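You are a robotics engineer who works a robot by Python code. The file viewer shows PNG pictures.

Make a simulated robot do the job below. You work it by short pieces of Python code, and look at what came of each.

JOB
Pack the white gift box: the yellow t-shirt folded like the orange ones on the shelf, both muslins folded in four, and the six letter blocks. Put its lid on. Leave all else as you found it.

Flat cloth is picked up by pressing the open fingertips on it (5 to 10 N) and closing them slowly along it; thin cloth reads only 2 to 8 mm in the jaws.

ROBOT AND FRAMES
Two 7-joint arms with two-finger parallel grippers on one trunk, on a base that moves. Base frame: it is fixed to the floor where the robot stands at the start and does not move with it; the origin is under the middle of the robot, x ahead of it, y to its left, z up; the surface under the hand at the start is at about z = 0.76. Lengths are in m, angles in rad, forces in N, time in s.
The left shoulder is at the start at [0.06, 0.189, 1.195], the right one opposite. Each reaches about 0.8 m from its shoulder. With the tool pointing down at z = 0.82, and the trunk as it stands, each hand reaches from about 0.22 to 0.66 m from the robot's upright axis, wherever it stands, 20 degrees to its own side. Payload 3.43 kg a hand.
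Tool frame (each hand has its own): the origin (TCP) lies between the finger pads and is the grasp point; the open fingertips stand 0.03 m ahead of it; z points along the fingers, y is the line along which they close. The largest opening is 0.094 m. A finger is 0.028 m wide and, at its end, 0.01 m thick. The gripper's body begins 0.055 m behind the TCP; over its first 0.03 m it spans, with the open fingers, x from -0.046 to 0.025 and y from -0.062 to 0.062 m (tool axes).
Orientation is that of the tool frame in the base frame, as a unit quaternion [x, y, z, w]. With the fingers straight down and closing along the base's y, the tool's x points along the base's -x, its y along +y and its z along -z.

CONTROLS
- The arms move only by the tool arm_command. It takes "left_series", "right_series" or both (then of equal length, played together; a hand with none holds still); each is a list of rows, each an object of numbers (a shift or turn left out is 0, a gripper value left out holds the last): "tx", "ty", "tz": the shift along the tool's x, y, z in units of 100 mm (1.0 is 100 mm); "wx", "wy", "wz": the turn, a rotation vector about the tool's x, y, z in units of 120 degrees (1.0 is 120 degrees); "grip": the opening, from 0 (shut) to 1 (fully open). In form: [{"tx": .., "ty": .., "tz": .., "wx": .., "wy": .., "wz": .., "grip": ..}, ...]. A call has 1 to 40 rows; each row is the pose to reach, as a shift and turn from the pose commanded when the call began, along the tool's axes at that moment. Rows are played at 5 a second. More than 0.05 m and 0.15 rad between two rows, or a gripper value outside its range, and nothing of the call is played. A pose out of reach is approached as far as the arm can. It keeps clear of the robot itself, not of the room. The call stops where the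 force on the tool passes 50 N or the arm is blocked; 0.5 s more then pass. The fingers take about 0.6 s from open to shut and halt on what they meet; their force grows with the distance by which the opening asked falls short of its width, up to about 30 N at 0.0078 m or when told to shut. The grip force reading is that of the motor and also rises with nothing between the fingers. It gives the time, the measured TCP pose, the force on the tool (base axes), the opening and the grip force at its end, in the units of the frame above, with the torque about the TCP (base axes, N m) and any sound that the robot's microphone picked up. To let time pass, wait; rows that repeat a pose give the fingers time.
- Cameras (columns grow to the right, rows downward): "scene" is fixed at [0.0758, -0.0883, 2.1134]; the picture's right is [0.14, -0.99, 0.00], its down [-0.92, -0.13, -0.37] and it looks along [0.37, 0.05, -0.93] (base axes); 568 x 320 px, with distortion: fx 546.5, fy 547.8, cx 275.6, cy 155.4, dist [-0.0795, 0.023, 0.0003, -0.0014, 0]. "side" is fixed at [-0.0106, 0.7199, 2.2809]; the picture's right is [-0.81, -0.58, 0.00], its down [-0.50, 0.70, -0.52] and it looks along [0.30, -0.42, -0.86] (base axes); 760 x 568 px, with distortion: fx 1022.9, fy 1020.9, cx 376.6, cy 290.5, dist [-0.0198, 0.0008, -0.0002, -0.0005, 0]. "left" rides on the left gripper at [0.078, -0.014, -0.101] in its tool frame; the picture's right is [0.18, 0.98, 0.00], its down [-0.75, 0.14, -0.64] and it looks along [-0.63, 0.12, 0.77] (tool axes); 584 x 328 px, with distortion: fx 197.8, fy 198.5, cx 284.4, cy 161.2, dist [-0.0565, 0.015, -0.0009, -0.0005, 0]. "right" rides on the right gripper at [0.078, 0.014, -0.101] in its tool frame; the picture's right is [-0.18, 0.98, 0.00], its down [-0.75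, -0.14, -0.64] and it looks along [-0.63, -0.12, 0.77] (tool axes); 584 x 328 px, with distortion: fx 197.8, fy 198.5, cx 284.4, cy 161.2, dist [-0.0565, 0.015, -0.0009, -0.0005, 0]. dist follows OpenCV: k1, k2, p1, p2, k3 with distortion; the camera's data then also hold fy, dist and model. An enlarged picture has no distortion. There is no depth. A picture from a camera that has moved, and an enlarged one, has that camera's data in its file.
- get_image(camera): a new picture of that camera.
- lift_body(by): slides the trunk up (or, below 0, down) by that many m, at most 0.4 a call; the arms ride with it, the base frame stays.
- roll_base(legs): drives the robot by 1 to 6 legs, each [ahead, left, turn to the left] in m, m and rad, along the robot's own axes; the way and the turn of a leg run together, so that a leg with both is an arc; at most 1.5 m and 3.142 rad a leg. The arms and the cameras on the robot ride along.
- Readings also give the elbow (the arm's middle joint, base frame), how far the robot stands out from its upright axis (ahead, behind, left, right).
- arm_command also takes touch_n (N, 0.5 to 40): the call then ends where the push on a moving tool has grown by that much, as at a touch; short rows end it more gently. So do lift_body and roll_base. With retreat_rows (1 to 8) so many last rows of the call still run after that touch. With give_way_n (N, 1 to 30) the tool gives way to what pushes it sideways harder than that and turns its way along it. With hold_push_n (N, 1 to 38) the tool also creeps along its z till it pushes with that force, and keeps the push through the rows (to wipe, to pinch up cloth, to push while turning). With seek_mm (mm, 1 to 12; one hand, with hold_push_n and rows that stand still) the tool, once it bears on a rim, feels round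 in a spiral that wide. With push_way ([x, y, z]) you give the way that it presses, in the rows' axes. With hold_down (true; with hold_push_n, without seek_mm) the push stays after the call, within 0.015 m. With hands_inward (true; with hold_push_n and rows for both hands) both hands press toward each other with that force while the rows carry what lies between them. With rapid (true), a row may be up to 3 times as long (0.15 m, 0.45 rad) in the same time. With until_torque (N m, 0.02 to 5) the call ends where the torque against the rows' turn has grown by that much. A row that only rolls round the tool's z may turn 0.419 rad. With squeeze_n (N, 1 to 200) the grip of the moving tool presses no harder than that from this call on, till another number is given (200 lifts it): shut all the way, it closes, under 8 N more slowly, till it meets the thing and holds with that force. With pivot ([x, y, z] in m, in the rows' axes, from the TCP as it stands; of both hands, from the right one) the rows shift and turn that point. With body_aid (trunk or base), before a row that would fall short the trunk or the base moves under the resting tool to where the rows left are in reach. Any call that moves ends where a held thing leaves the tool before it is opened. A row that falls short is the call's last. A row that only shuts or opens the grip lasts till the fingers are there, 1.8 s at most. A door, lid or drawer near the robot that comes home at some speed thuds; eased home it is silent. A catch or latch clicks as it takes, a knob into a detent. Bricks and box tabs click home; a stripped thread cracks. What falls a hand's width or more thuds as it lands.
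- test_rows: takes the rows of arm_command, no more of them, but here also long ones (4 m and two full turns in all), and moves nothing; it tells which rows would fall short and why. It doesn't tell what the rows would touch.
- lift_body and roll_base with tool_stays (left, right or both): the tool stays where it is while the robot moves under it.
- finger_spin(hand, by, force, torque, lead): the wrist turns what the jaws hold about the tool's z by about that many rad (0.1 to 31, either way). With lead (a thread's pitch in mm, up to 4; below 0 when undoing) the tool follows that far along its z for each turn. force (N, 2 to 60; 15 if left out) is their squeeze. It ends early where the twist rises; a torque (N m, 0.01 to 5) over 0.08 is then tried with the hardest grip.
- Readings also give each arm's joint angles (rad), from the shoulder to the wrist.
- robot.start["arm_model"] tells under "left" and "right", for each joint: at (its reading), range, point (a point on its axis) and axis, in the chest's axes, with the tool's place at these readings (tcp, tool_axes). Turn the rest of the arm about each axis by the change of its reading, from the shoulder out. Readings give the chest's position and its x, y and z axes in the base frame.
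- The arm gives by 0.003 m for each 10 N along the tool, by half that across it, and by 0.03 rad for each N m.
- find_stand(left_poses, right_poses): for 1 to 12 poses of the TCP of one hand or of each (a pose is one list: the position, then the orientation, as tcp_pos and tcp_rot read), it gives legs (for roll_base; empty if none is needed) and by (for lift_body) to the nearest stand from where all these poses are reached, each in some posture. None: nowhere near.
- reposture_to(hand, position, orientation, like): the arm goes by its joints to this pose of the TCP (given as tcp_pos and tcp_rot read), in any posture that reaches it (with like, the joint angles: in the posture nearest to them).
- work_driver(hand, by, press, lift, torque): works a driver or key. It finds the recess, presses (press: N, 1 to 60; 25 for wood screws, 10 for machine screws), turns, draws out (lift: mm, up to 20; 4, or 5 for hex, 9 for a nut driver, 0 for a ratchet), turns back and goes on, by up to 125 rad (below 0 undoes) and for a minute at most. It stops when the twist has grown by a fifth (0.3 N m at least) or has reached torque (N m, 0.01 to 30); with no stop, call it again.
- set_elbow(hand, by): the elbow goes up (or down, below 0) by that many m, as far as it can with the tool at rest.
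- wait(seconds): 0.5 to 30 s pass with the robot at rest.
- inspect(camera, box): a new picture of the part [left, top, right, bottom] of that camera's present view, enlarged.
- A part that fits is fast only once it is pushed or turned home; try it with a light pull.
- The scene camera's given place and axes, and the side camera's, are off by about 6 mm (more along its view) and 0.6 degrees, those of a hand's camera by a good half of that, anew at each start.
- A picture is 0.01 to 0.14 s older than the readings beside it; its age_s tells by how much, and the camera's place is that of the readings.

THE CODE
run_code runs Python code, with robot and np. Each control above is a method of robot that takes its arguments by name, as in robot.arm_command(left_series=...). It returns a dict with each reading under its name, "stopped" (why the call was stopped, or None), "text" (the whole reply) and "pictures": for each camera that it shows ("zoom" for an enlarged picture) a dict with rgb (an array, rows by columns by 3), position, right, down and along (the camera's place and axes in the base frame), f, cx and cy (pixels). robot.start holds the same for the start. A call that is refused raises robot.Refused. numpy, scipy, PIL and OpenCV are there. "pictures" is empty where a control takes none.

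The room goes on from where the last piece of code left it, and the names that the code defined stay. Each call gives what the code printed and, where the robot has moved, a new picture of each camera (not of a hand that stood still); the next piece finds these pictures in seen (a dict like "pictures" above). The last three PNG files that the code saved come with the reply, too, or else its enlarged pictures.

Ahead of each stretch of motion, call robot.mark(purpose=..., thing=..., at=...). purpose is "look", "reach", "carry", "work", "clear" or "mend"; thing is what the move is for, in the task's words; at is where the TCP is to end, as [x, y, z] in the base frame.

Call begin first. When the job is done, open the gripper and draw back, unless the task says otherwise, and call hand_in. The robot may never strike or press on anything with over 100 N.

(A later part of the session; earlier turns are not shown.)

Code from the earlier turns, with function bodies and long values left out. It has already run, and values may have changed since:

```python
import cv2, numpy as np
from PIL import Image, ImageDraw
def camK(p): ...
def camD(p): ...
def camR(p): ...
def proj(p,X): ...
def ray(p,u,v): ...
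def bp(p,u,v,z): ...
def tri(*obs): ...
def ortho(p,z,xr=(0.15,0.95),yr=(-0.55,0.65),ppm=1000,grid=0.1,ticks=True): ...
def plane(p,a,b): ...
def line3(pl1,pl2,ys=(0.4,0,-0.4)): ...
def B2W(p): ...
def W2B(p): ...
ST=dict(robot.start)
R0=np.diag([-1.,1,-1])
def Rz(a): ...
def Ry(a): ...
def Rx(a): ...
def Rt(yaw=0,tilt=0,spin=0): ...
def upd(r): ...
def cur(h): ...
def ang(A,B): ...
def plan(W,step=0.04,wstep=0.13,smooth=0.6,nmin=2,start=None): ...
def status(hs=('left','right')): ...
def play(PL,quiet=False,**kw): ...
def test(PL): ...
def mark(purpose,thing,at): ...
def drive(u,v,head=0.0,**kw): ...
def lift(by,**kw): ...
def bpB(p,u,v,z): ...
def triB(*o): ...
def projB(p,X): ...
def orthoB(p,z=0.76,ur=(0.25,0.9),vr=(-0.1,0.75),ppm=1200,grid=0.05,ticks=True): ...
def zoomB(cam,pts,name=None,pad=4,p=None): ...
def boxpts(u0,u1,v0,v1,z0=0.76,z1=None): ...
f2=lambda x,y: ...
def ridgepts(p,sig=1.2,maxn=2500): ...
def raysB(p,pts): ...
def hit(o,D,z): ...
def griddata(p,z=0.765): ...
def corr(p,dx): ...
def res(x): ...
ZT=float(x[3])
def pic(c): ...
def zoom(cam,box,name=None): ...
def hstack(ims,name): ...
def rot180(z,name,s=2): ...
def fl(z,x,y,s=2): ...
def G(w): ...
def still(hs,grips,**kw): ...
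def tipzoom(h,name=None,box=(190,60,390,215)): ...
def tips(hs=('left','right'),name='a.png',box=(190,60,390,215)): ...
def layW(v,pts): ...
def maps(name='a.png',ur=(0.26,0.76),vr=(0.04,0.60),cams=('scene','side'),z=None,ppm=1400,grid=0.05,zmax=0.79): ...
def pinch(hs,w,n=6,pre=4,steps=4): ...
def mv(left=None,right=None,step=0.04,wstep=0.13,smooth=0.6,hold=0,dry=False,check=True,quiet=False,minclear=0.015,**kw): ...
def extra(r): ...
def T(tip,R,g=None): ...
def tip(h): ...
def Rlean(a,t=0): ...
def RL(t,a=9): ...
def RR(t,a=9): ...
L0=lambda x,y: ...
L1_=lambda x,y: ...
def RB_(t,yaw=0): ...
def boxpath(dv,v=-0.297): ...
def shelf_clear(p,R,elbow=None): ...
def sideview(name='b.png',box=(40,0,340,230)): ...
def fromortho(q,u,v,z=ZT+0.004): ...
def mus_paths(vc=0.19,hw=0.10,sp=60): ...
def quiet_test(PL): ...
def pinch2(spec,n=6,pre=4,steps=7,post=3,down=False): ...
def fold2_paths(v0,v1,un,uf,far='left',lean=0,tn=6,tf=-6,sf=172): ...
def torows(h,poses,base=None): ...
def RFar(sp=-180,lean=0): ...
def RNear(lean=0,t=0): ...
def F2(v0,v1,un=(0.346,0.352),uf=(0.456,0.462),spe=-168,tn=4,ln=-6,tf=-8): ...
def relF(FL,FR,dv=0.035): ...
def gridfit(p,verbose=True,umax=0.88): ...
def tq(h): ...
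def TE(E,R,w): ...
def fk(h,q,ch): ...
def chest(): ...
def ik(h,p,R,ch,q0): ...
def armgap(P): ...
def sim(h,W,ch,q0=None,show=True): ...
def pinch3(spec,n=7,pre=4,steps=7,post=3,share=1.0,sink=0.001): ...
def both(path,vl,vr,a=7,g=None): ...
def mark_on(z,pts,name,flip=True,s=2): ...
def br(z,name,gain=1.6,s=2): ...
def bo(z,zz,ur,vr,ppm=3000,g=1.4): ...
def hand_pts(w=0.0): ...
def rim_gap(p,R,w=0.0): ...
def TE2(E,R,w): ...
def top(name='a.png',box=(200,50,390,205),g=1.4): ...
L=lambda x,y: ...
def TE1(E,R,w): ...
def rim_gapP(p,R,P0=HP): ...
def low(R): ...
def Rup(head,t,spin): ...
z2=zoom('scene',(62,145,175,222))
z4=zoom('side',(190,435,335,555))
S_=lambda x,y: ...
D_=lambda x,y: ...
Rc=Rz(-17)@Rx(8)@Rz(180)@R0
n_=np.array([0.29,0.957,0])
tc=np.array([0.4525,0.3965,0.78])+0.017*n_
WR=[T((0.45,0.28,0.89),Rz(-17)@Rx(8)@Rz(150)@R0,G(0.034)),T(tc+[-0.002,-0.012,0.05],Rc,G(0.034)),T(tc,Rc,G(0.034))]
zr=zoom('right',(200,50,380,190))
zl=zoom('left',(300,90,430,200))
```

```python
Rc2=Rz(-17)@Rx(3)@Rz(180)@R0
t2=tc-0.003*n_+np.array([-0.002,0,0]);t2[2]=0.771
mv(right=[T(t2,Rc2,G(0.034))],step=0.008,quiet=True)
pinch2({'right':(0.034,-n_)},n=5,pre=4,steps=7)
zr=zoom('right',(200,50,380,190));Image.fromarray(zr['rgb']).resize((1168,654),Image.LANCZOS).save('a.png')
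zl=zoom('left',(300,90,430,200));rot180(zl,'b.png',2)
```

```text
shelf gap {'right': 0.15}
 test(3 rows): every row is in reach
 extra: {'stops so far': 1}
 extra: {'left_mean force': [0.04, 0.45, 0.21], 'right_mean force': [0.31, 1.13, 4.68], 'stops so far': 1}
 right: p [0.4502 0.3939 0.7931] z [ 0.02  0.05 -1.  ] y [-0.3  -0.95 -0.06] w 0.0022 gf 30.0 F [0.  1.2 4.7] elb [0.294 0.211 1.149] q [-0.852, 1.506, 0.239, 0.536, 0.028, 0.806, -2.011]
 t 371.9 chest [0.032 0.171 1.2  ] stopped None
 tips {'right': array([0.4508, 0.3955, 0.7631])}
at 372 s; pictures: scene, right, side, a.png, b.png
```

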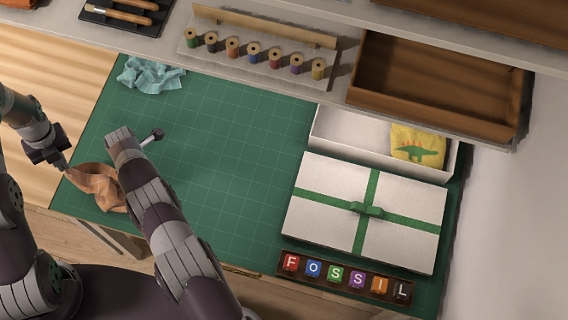

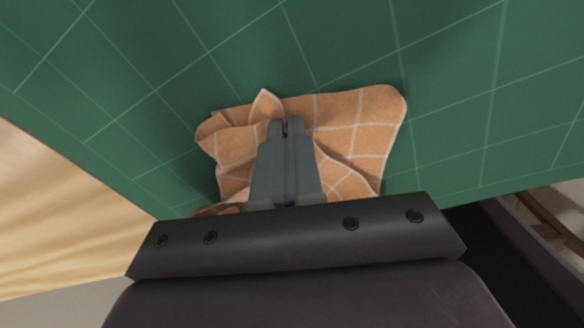

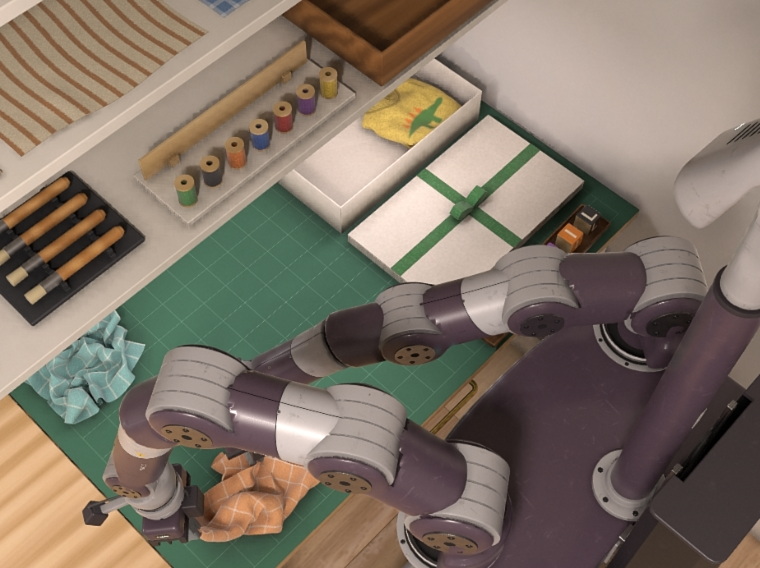

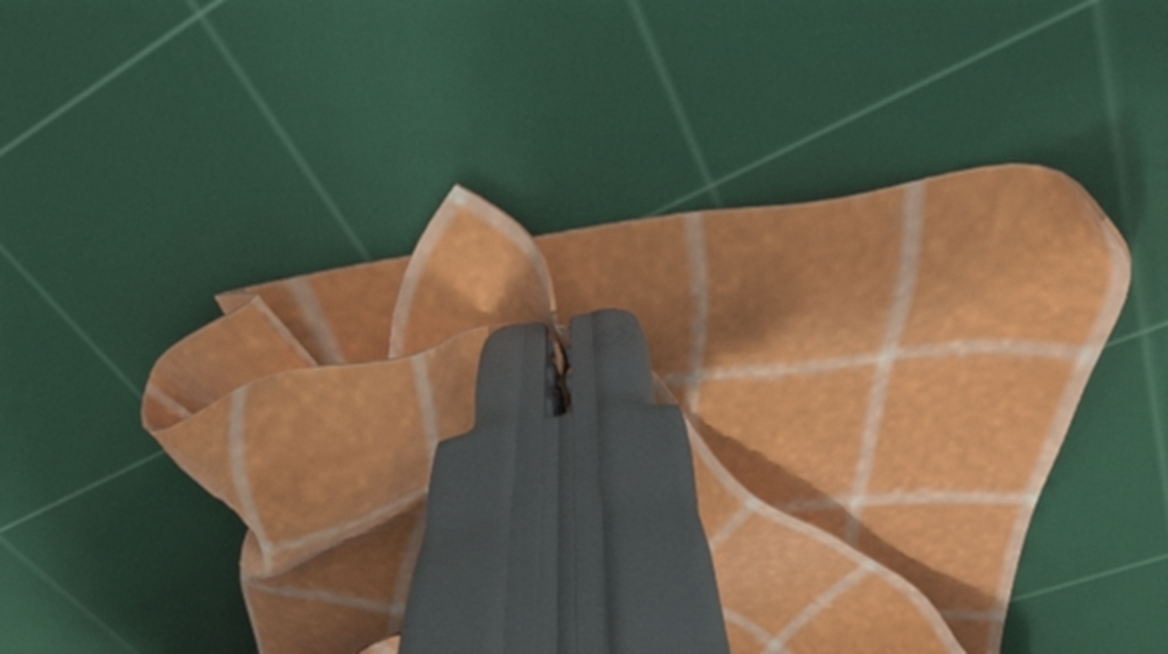

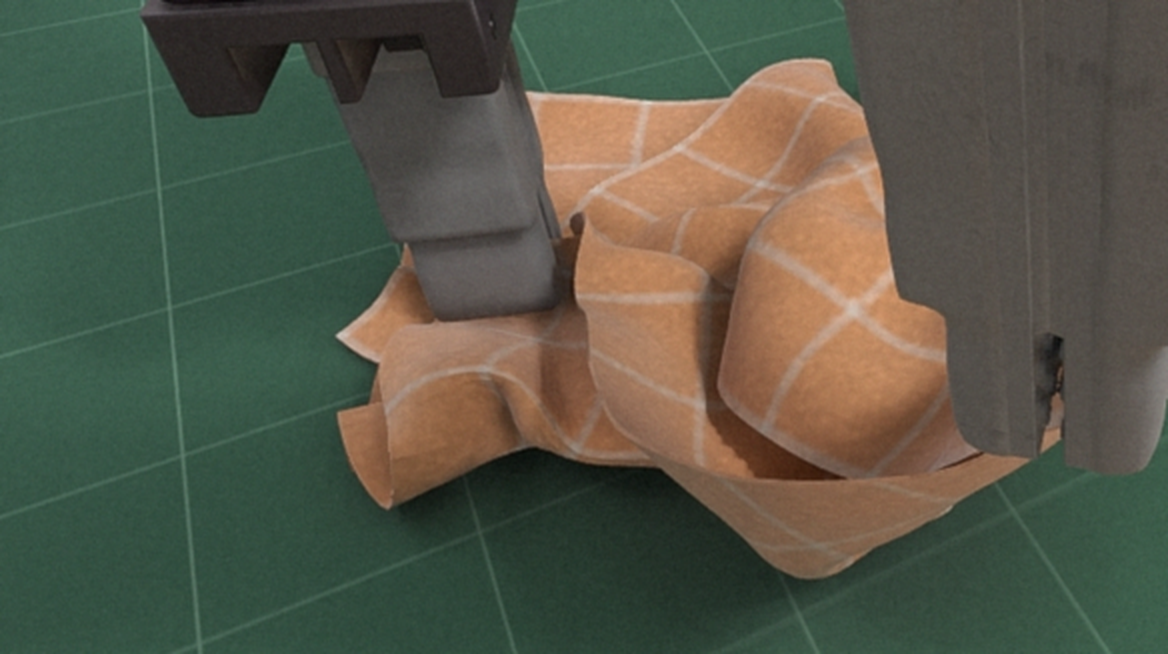

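```python
mark('carry','peach muslin (shake out)',T((0.41,0.12,1.08),RR(0,0))[0])
mv(right=[T((0.451,0.39,0.80),Rc2,0),T((0.452,0.365,0.845),Rz(-17)@Rx(5)@Rz(165)@R0,0)],step=0.02,smooth=0.4)
zr=zoom('right',(180,40,400,200));Image.fromarray(zr['rgb']).resize((1168,654),Image.LANCZOS).save('a.png')
zl=zoom('left',(290,90,440,205));rot180(zl,'b.png',2)
z4=zoom('side',(190,415,335,555));Image.fromarray(z4['rgb']).save('c.png')
```

```text
shelf gap {'right': 0.131}
 test(6 rows): every row is in reach
 extra: {'stops so far': 1}
 right: p [0.4511 0.362  0.8727] z [ 0.02  0.08 -1.  ] y [-0.52 -0.85 -0.08] w 0.0022 gf 29.6 F [-0.  -0.7  0. ] elb [0.298 0.193 1.252] q [-0.805, 1.058, 0.457, 0.874, 0.059, 0.677, -1.836]
 t 373.6 chest [0.032 0.171 1.2  ] stopped None
at 374 s; pictures: scene, right, side, a.png, b.png, c.png
```

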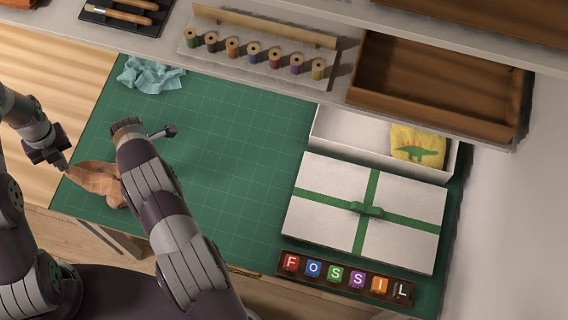

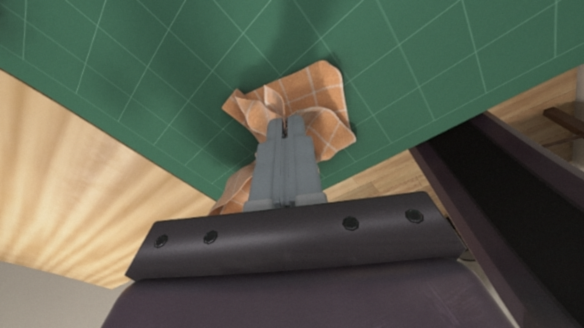

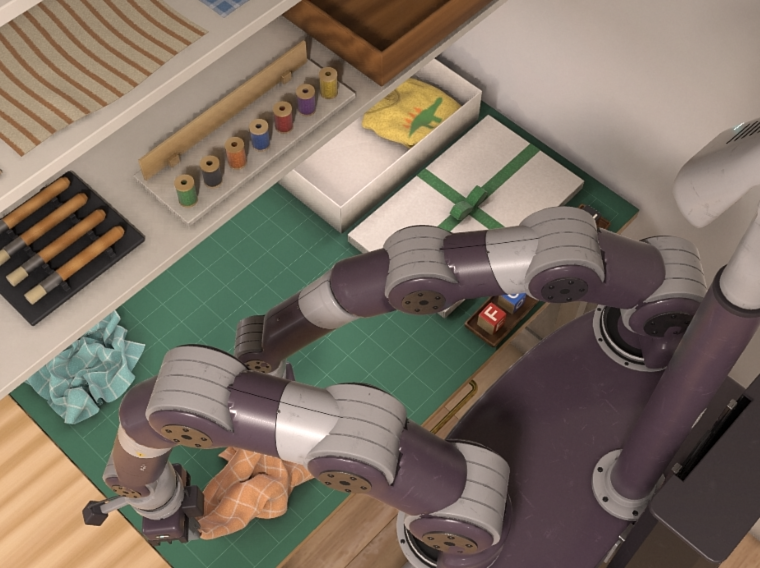

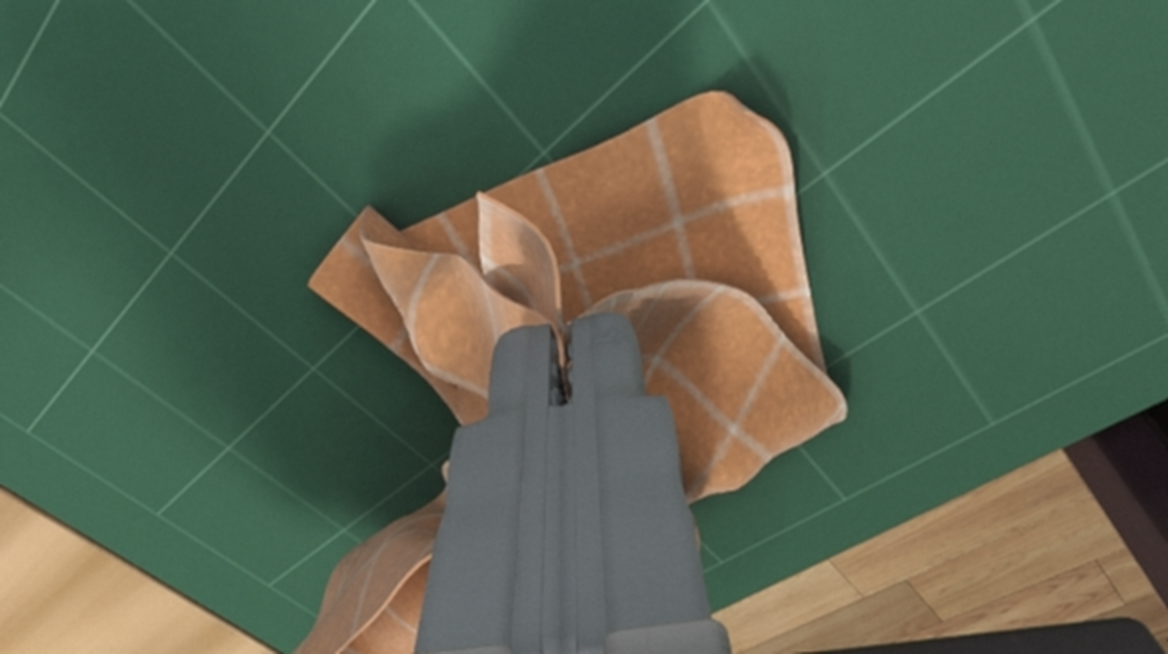

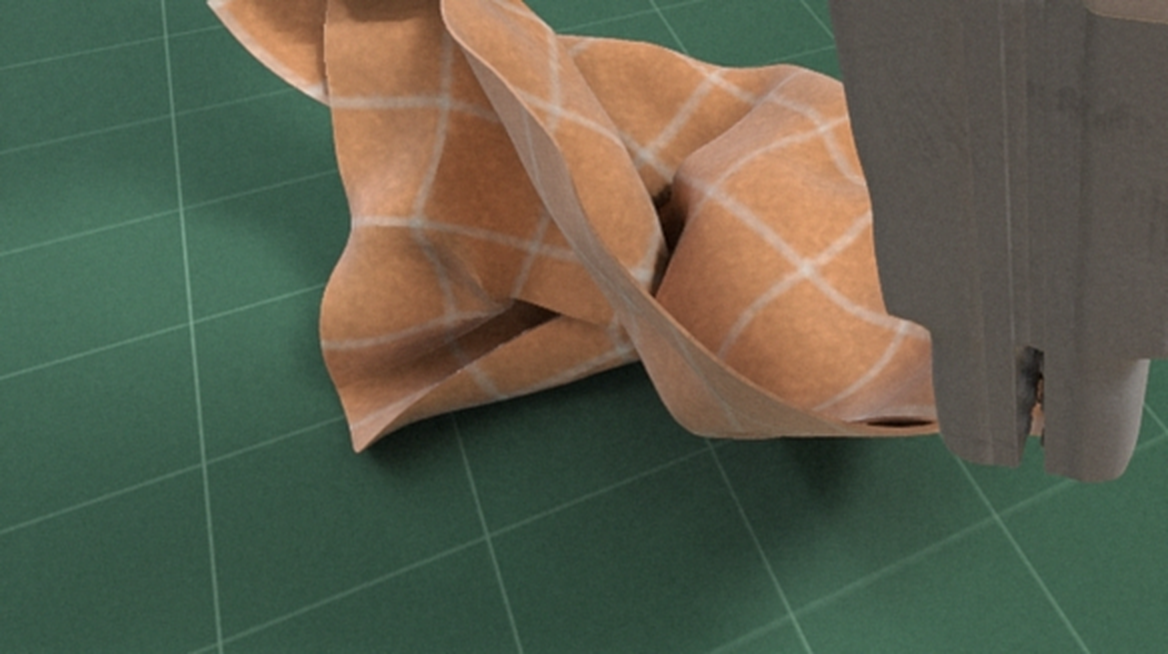

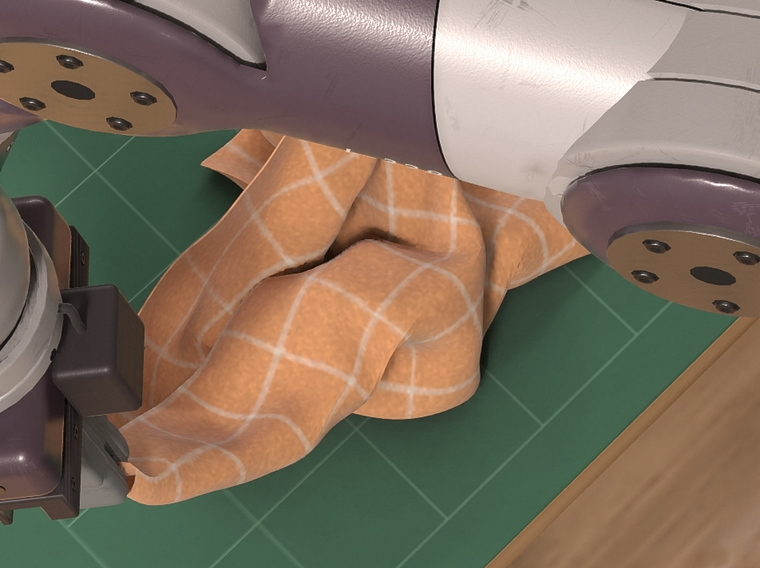

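```python
mark('mend','peach muslin (second corner)',T((0.50,0.345,0.775),Rc2)[0])
mv(right=[T((0.485,0.35,0.815),Rc2,0),T((0.502,0.345,0.776),Rc2,0)],step=0.02,smooth=0.4,quiet=True)
mv(right=[T((0.502,0.345,0.777),Rc2,G(0.02)),T((0.502,0.345,0.79),Rc2,G(0.034)),T((0.512,0.342,0.815),Rc2,G(0.036))],step=0.015,smooth=0.2)
zr=zoom('right',(180,40,400,200));Image.fromarray(zr['rgb']).resize((1168,654),Image.LANCZOS).save('a.png')
zl=zoom('left',(330,100,470,215));rot180(zl,'b.png',2)
z4=zoomB('side',boxpts(0.42,0.58,0.28,0.46,ZT,0.81));Image.fromarray(z4['rgb']).save('c.png')
```

```text
shelf gap {'right': 0.107}
 test(6 rows): every row is in reach
 extra: {'stops so far': 1}
 shelf gap {'right': 0.082}
 test(5 rows): every row is in reach
 extra: {'stops so far': 1}
 right: p [0.5111 0.3409 0.8445] z [ 0.02  0.05 -1.  ] y [-0.29 -0.96 -0.05] w 0.0343 gf 0.3 F [-0.2 -0.6  0.2] elb [0.328 0.179 1.193] q [-0.703, 1.347, 0.274, 0.627, 0.035, 0.852, -2.171]
 t 377.0 chest [0.033 0.171 1.2  ] stopped None
at 377 s; pictures: scene, right, side, a.png, b.png, c.png
```

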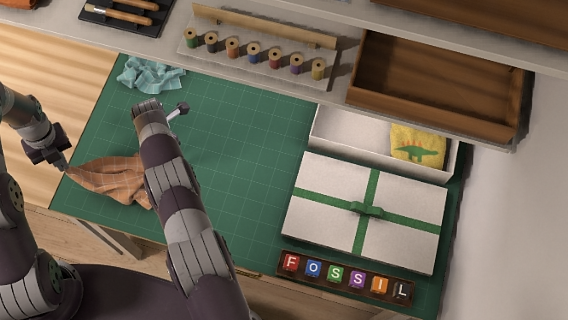

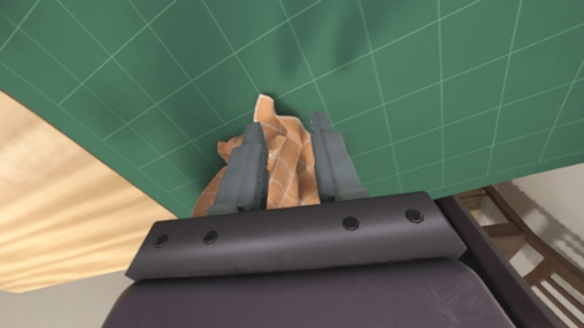

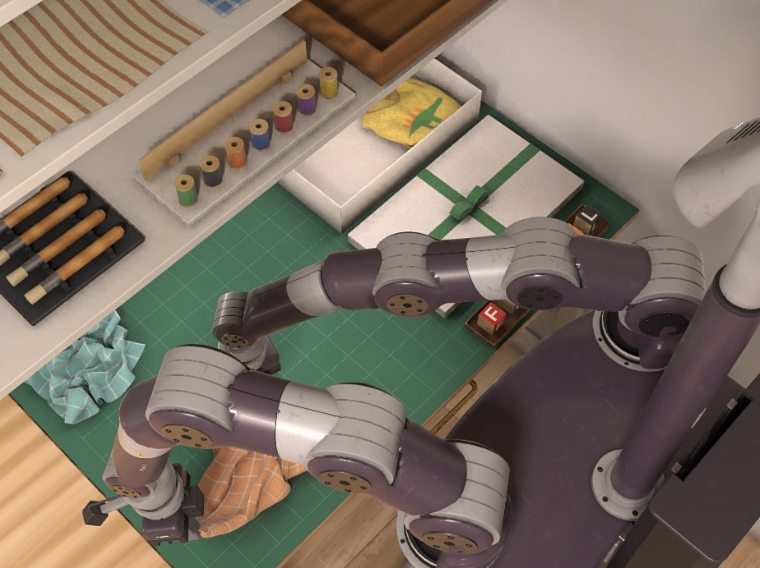

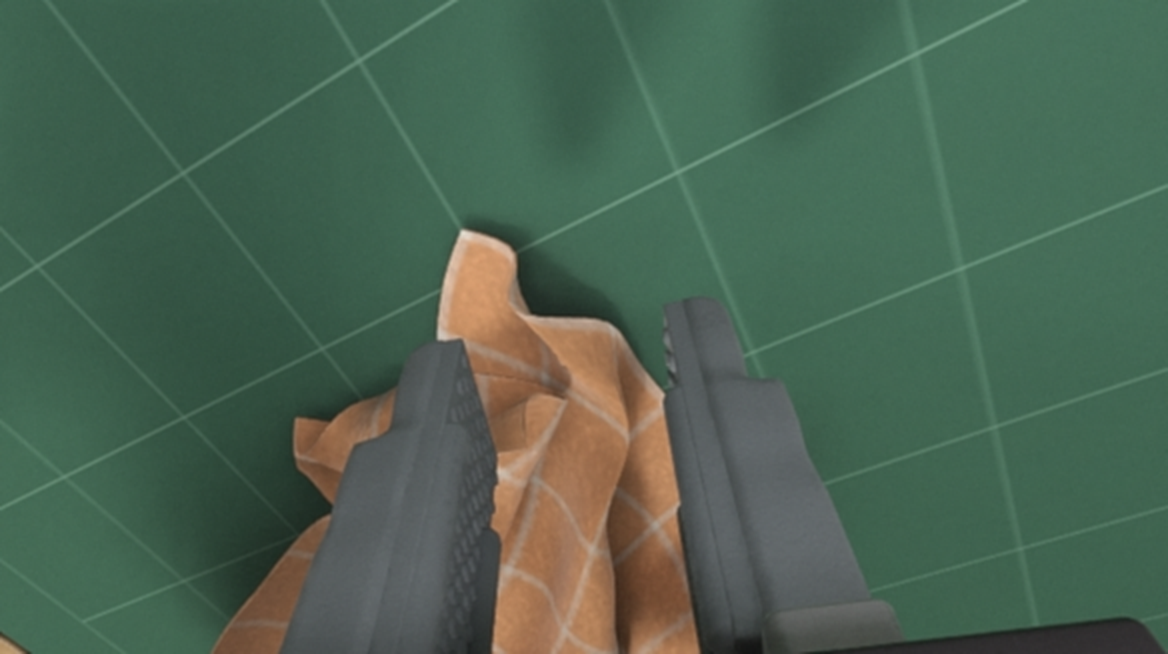

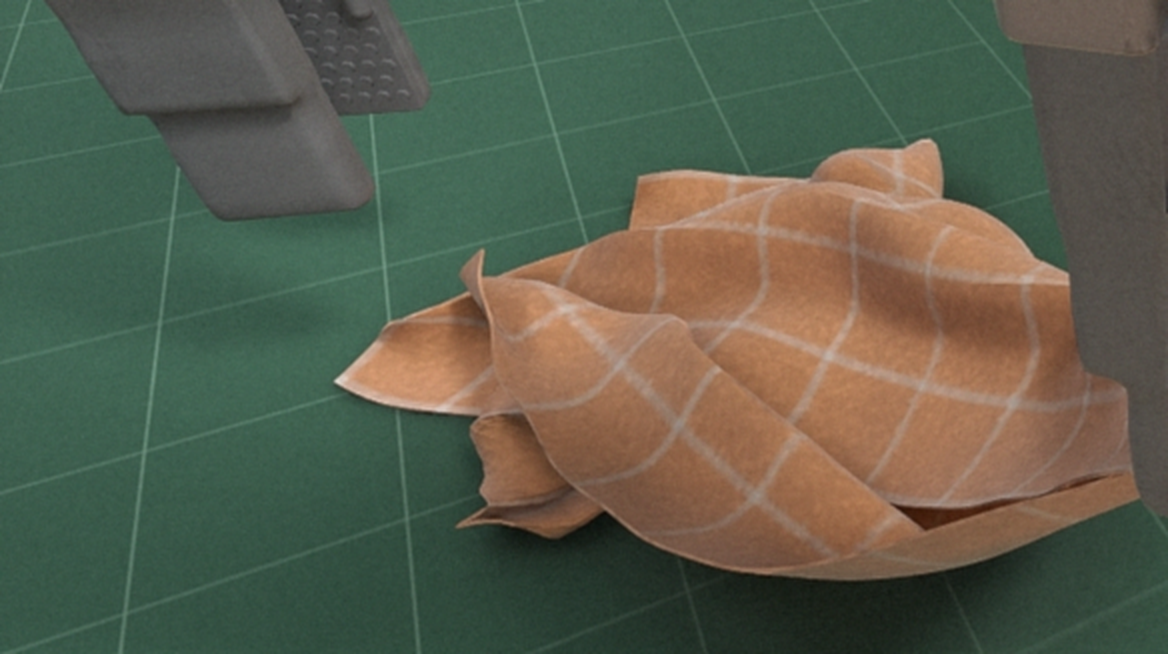

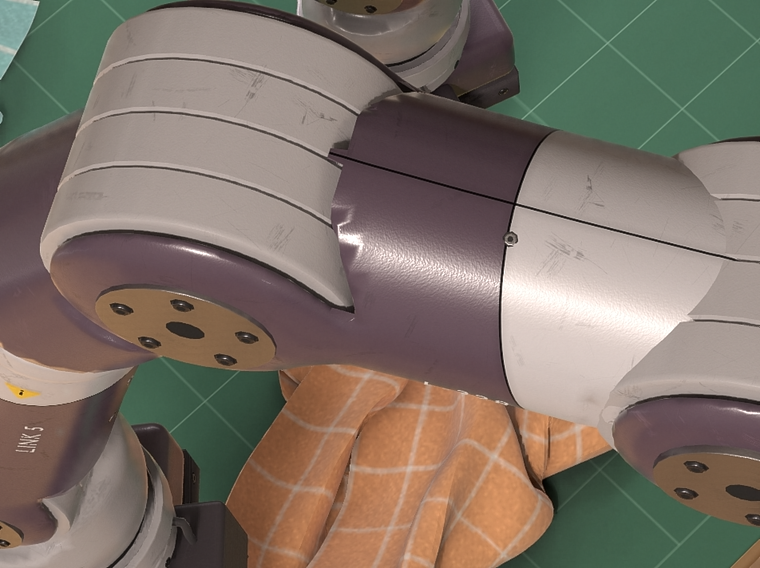

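```python
Rz_=lambda x,y:(zr,x/2,y/2)
print('B',triB(Rz_(462,230),fl(zl,336,383)))
print('B edge',triB(Rz_(515,255),fl(zl,388,323)),'B hem stripe',triB(Rz_(440,340),fl(zl,447,411)))
print("A' tip?",[triB(Rz_(*q),fl(zl,483,250)) for q in((567,398),(527,396),(570,385))])
print('ridge',triB(Rz_(535,478),fl(zl,567,306)))
zr2=zoom('right',(245,85,325,185));Image.fromarray(zr2['rgb']).resize((1168,654),Image.LANCZOS).save('a.png')
orthoB(zr,0.768,(0.44,0.56),(0.30,0.44),5000,0.01).save('b.png')
```

```text
B (array([0.5346, 0.3625, 0.771 ]), [0.0031, 0.0031])
B edge (array([0.5234, 0.3524, 0.7759]), [0.0007, 0.0007]) B hem stripe (array([0.5129, 0.383 , 0.7695]), [0.0032, 0.0032])
A' tip? [(array([0.4954, 0.354 , 0.7923]), [0.0021, 0.0021]), (array([0.4975, 0.3603, 0.7946]), [0.0013, 0.0013]), (array([0.4964, 0.3522, 0.7905]), [0.0013, 0.0013])]
ridge (array([0.4783, 0.3752, 0.7868]), [0.0058, 0.0058])
at 377 s; pictures: a.png, b.png
```

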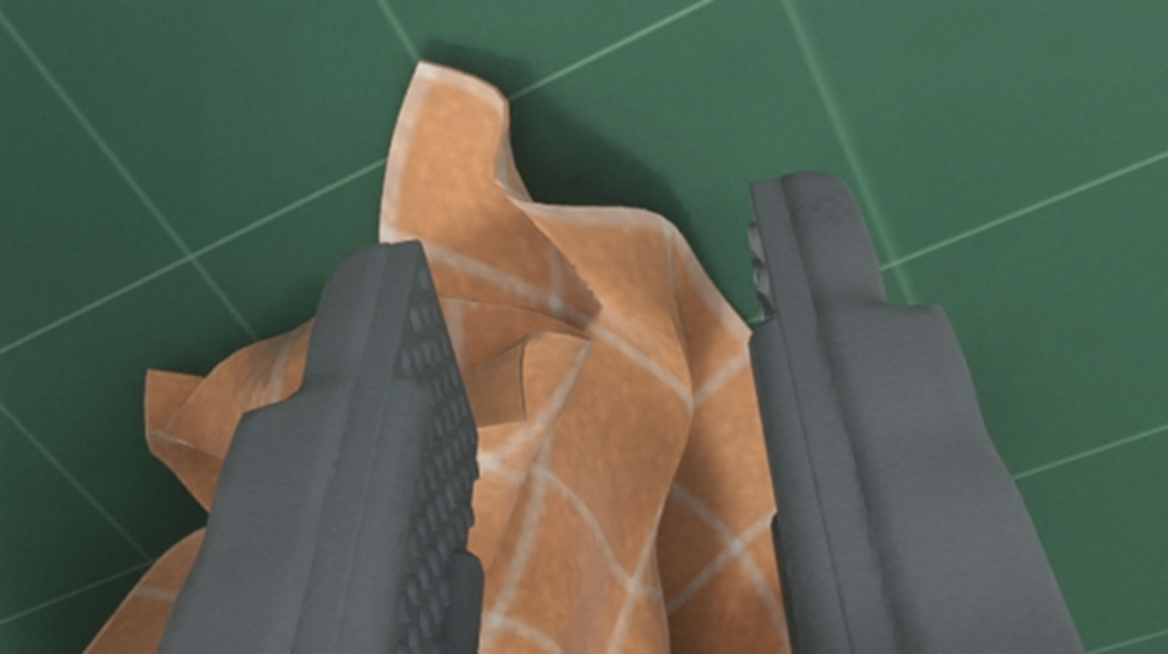

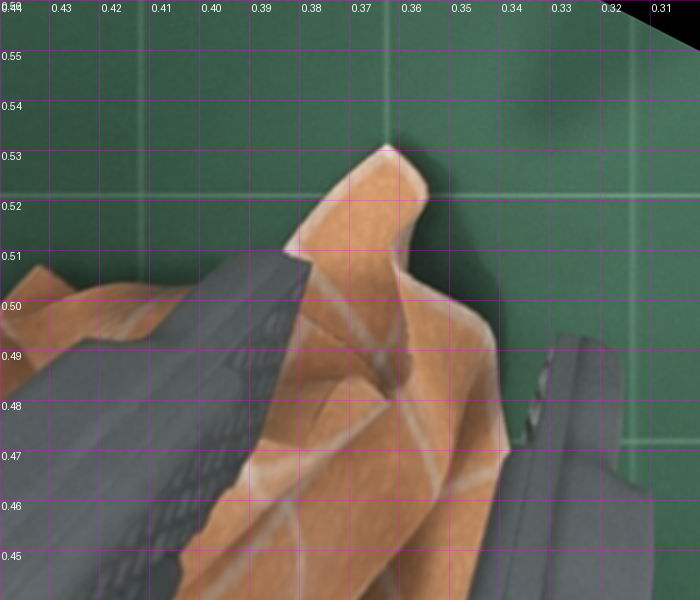

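```python
Rb2=Rz(-12)@Ry(-7)@Rx(2)@Rz(180)@R0
tb=np.array([0.5235,0.3685,0.7695])
WR=[T(tb+[0,-0.008,0.025],Rb2,G(0.04)),T(tb,Rb2,G(0.04))]
sim('right',WR+[T(tb-[0,0,0.006],Rb2)],chest())
mark('reach','peach muslin',WR[-1][0])
mv(right=WR,step=0.016,smooth=0.3,quiet=True)
zr=zoom('right',(200,50,380,190));Image.fromarray(zr['rgb']).resize((1168,654),Image.LANCZOS).save('a.png')
```

```text
right [0.524 0.36  0.794] q [-0.76  1.52  0.17  0.5  -0.1   0.86 -2.12] err 0.000 0.0 arm 0.106 hand 0.105 wrist [0.494 0.358 1.028]
   right [0.524 0.368 0.77 ] q [-0.77  1.81 -0.11  0.42 -0.1   0.94 -2.12] err 0.000 0.0 arm 0.120 hand 0.119 wrist [0.494 0.366 1.003]
   right [0.524 0.368 0.764] q [-0.77  1.88 -0.21  0.44 -0.1   0.94 -2.12] err 0.001 0.1 arm 0.124 hand 0.123 wrist [0.493 0.366 0.997]
 shelf gap {'right': 0.088}
 test(5 rows): every row is in reach
 extra: {'stops so far': 1}
at 378 s; pictures: scene, right, side, a.png
```

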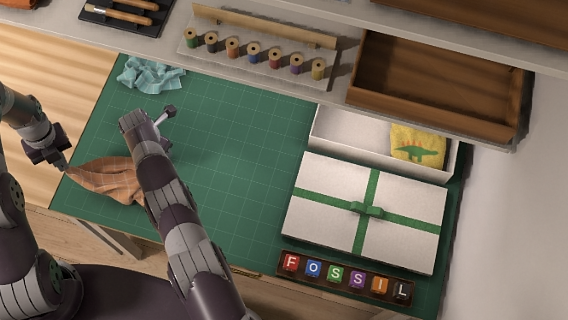

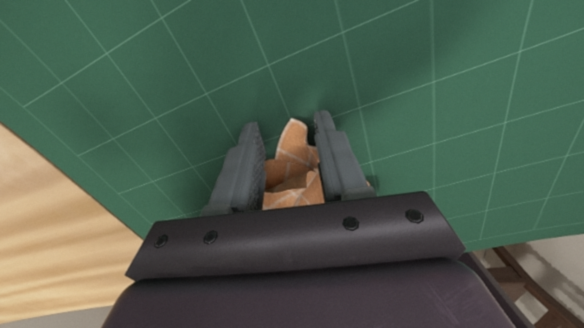

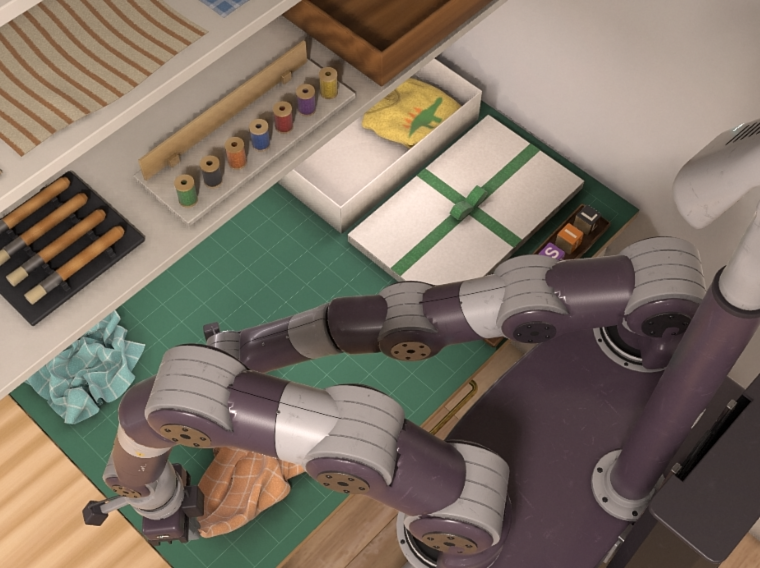

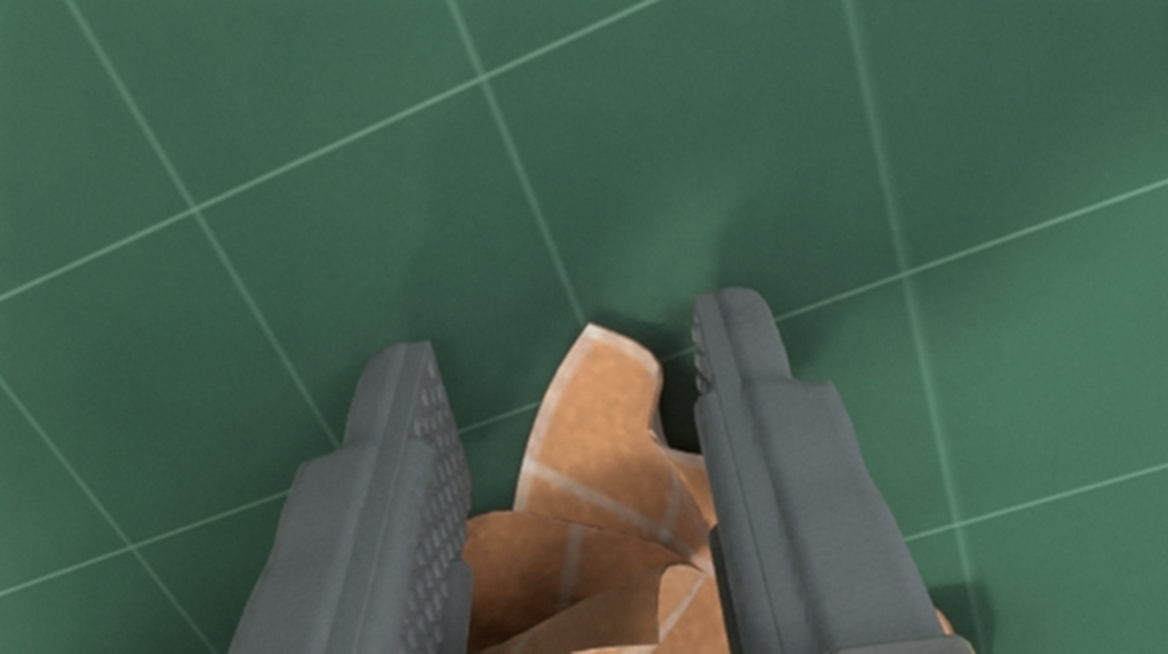

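```python
r=pinch2({'right':(0.04,None)},n=5,pre=3,steps=7)
zr=zoom('right',(200,50,380,190));Image.fromarray(zr['rgb']).resize((1168,654),Image.LANCZOS).save('a.png')
if not r['stopped'] and ST['right_gripper_width']>0.001:
    tl=tip('left');pl,Rl=cur('left')
    WL=[T(tl+[0.002,-0.003,0.005],Rl,0),T((0.41,0.53,0.90),Rup(28,-5,-135),0),T((0.43,0.47,0.98),Rup(18,0,-135),0)]
    WR=[T((0.52,0.364,0.80),Rb2,0),T((0.495,0.32,0.875),Rup(30,3,140),0),T((0.455,0.245,0.975),Rup(30,2,110),0)]
    mv(left=WL,right=WR,step=0.03,smooth=0.5)
    z2=zoom('scene',(40,110,230,240));Image.fromarray(z2['rgb']).resize((1136,638),Image.LANCZOS).save('b.png')
    tips(name='c.png',box=(130,0,450,205))
```

```text
extra: {'left_mean force': [0.06, 0.48, 0.39], 'right_mean force': [-0.34, -0.64, 0.61], 'right hand out of reach, approached as far as the arm can': 'row 4 (row 4: joint 6 at its end (1 is at the shoulder); short by 0.0 m and 0.0 rad)', 'stops so far': 1}
 right: p [0.5207 0.3679 0.7928] z [ 0.13  0.   -0.99] y [-0.2  -0.98 -0.03] w 0.0343 gf 0.0 F [-0.4 -0.8  0.9] elb [0.309 0.19  1.097] q [-0.768, 1.845, -0.119, 0.342, -0.101, 0.977, -2.119]
 t 379.5 chest [0.033 0.171 1.198] stopped None
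 tips {'right': array([0.5245, 0.3681, 0.763 ])}
 shelf gap {'left': 0.103, 'right': 0.078}
 test(11 rows): every row is in reach
 extra: {'stops so far': 1}
 left: p [0.4296 0.4701 1.0107] z [ 0.   -0.01 -1.  ] y [ 0.71 -0.71  0.01] w 0.0017 gf 29.9 F [-0.1  0.3  0.1] elb [0.279 0.42  1.44 ] q [0.33, 0.436, 0.288, 1.932, 0.014, 0.487, -2.697]
 right: p [0.4544 0.2437 1.0043] z [ 0.03  0.02 -1.  ] y [-0.94 -0.34 -0.03] w 0.0017 gf 30.2 F [-0.1 -0.7  0.1] elb [0.288 0.125 1.401] q [-0.634, 0.74, 0.073, 1.66, -0.003, 0.63, -1.292]
 t 382.7 chest [0.032 0.17  1.2  ] stopped None
at 383 s; pictures: scene, right, left, side, a.png, b.png, c.png
```

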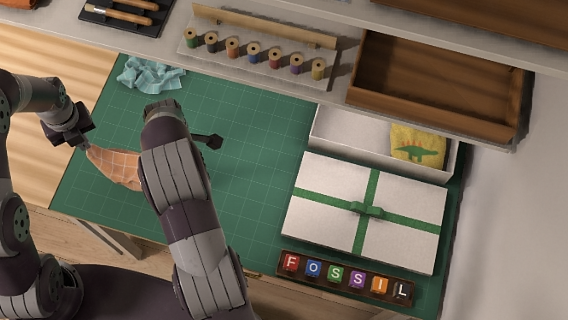

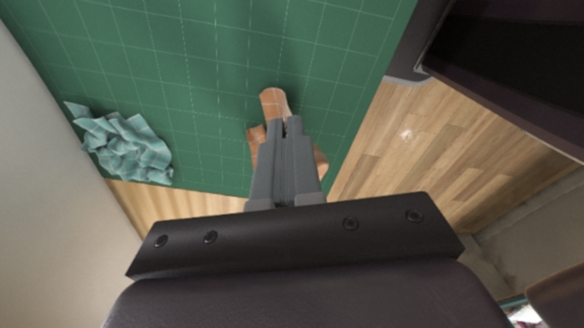

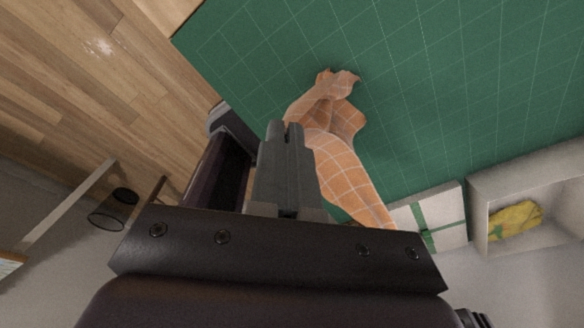

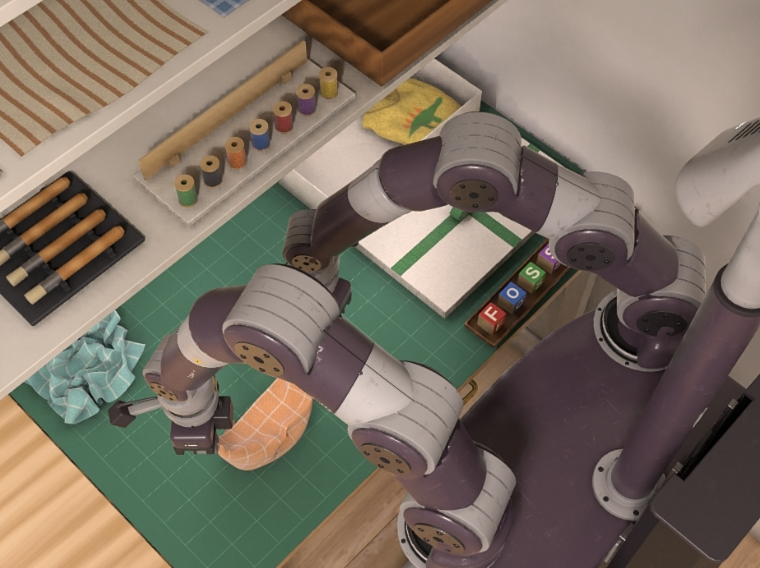

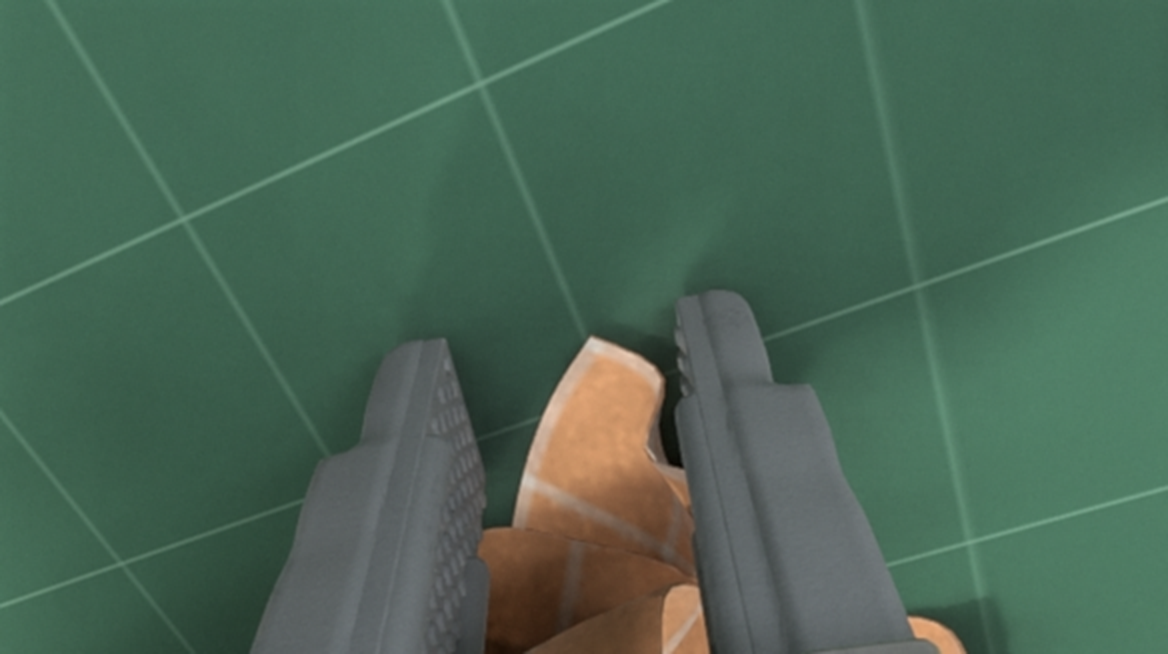

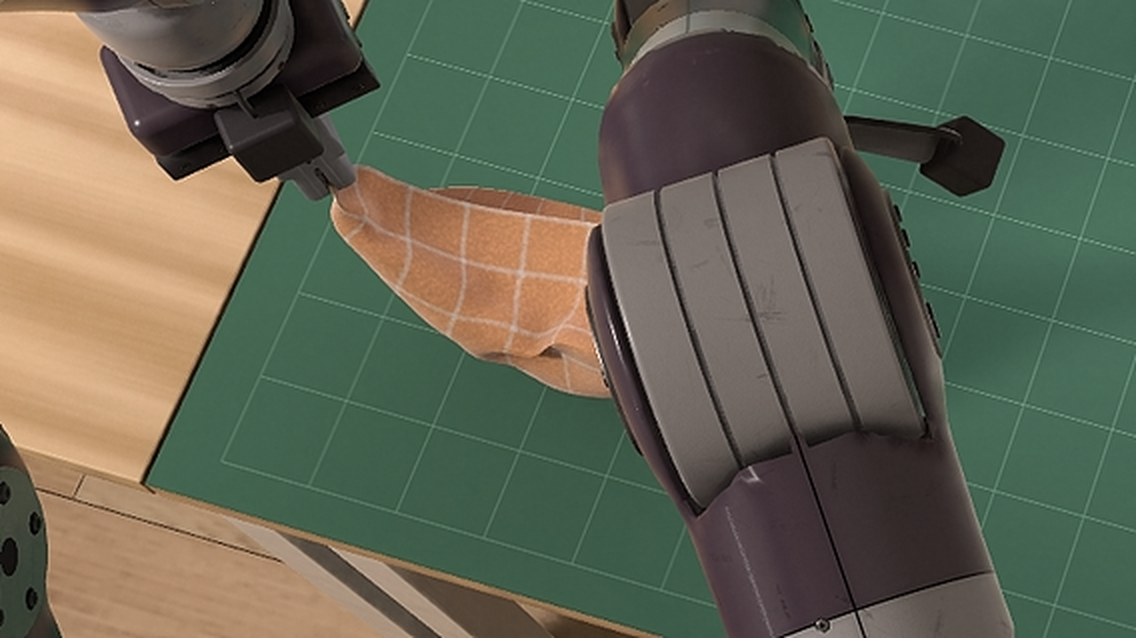

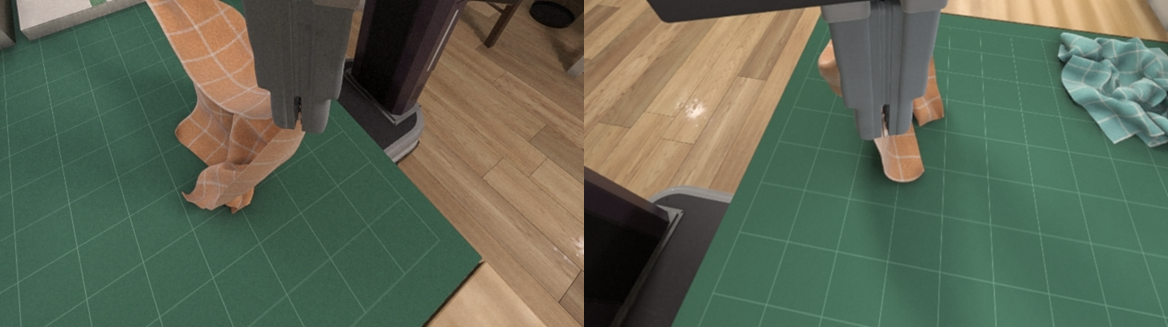

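```python
zr=zoom('right',(245,80,325,160));rot180(zr,'a.png',2)
zl=zoom('left',(270,50,420,235));rot180(zl,'b.png',2)
z4=zoom('side',(200,370,330,480));Image.fromarray(z4['rgb']).save('c.png')
```

```text
at 383 s; pictures: a.png, b.png, c.png
```

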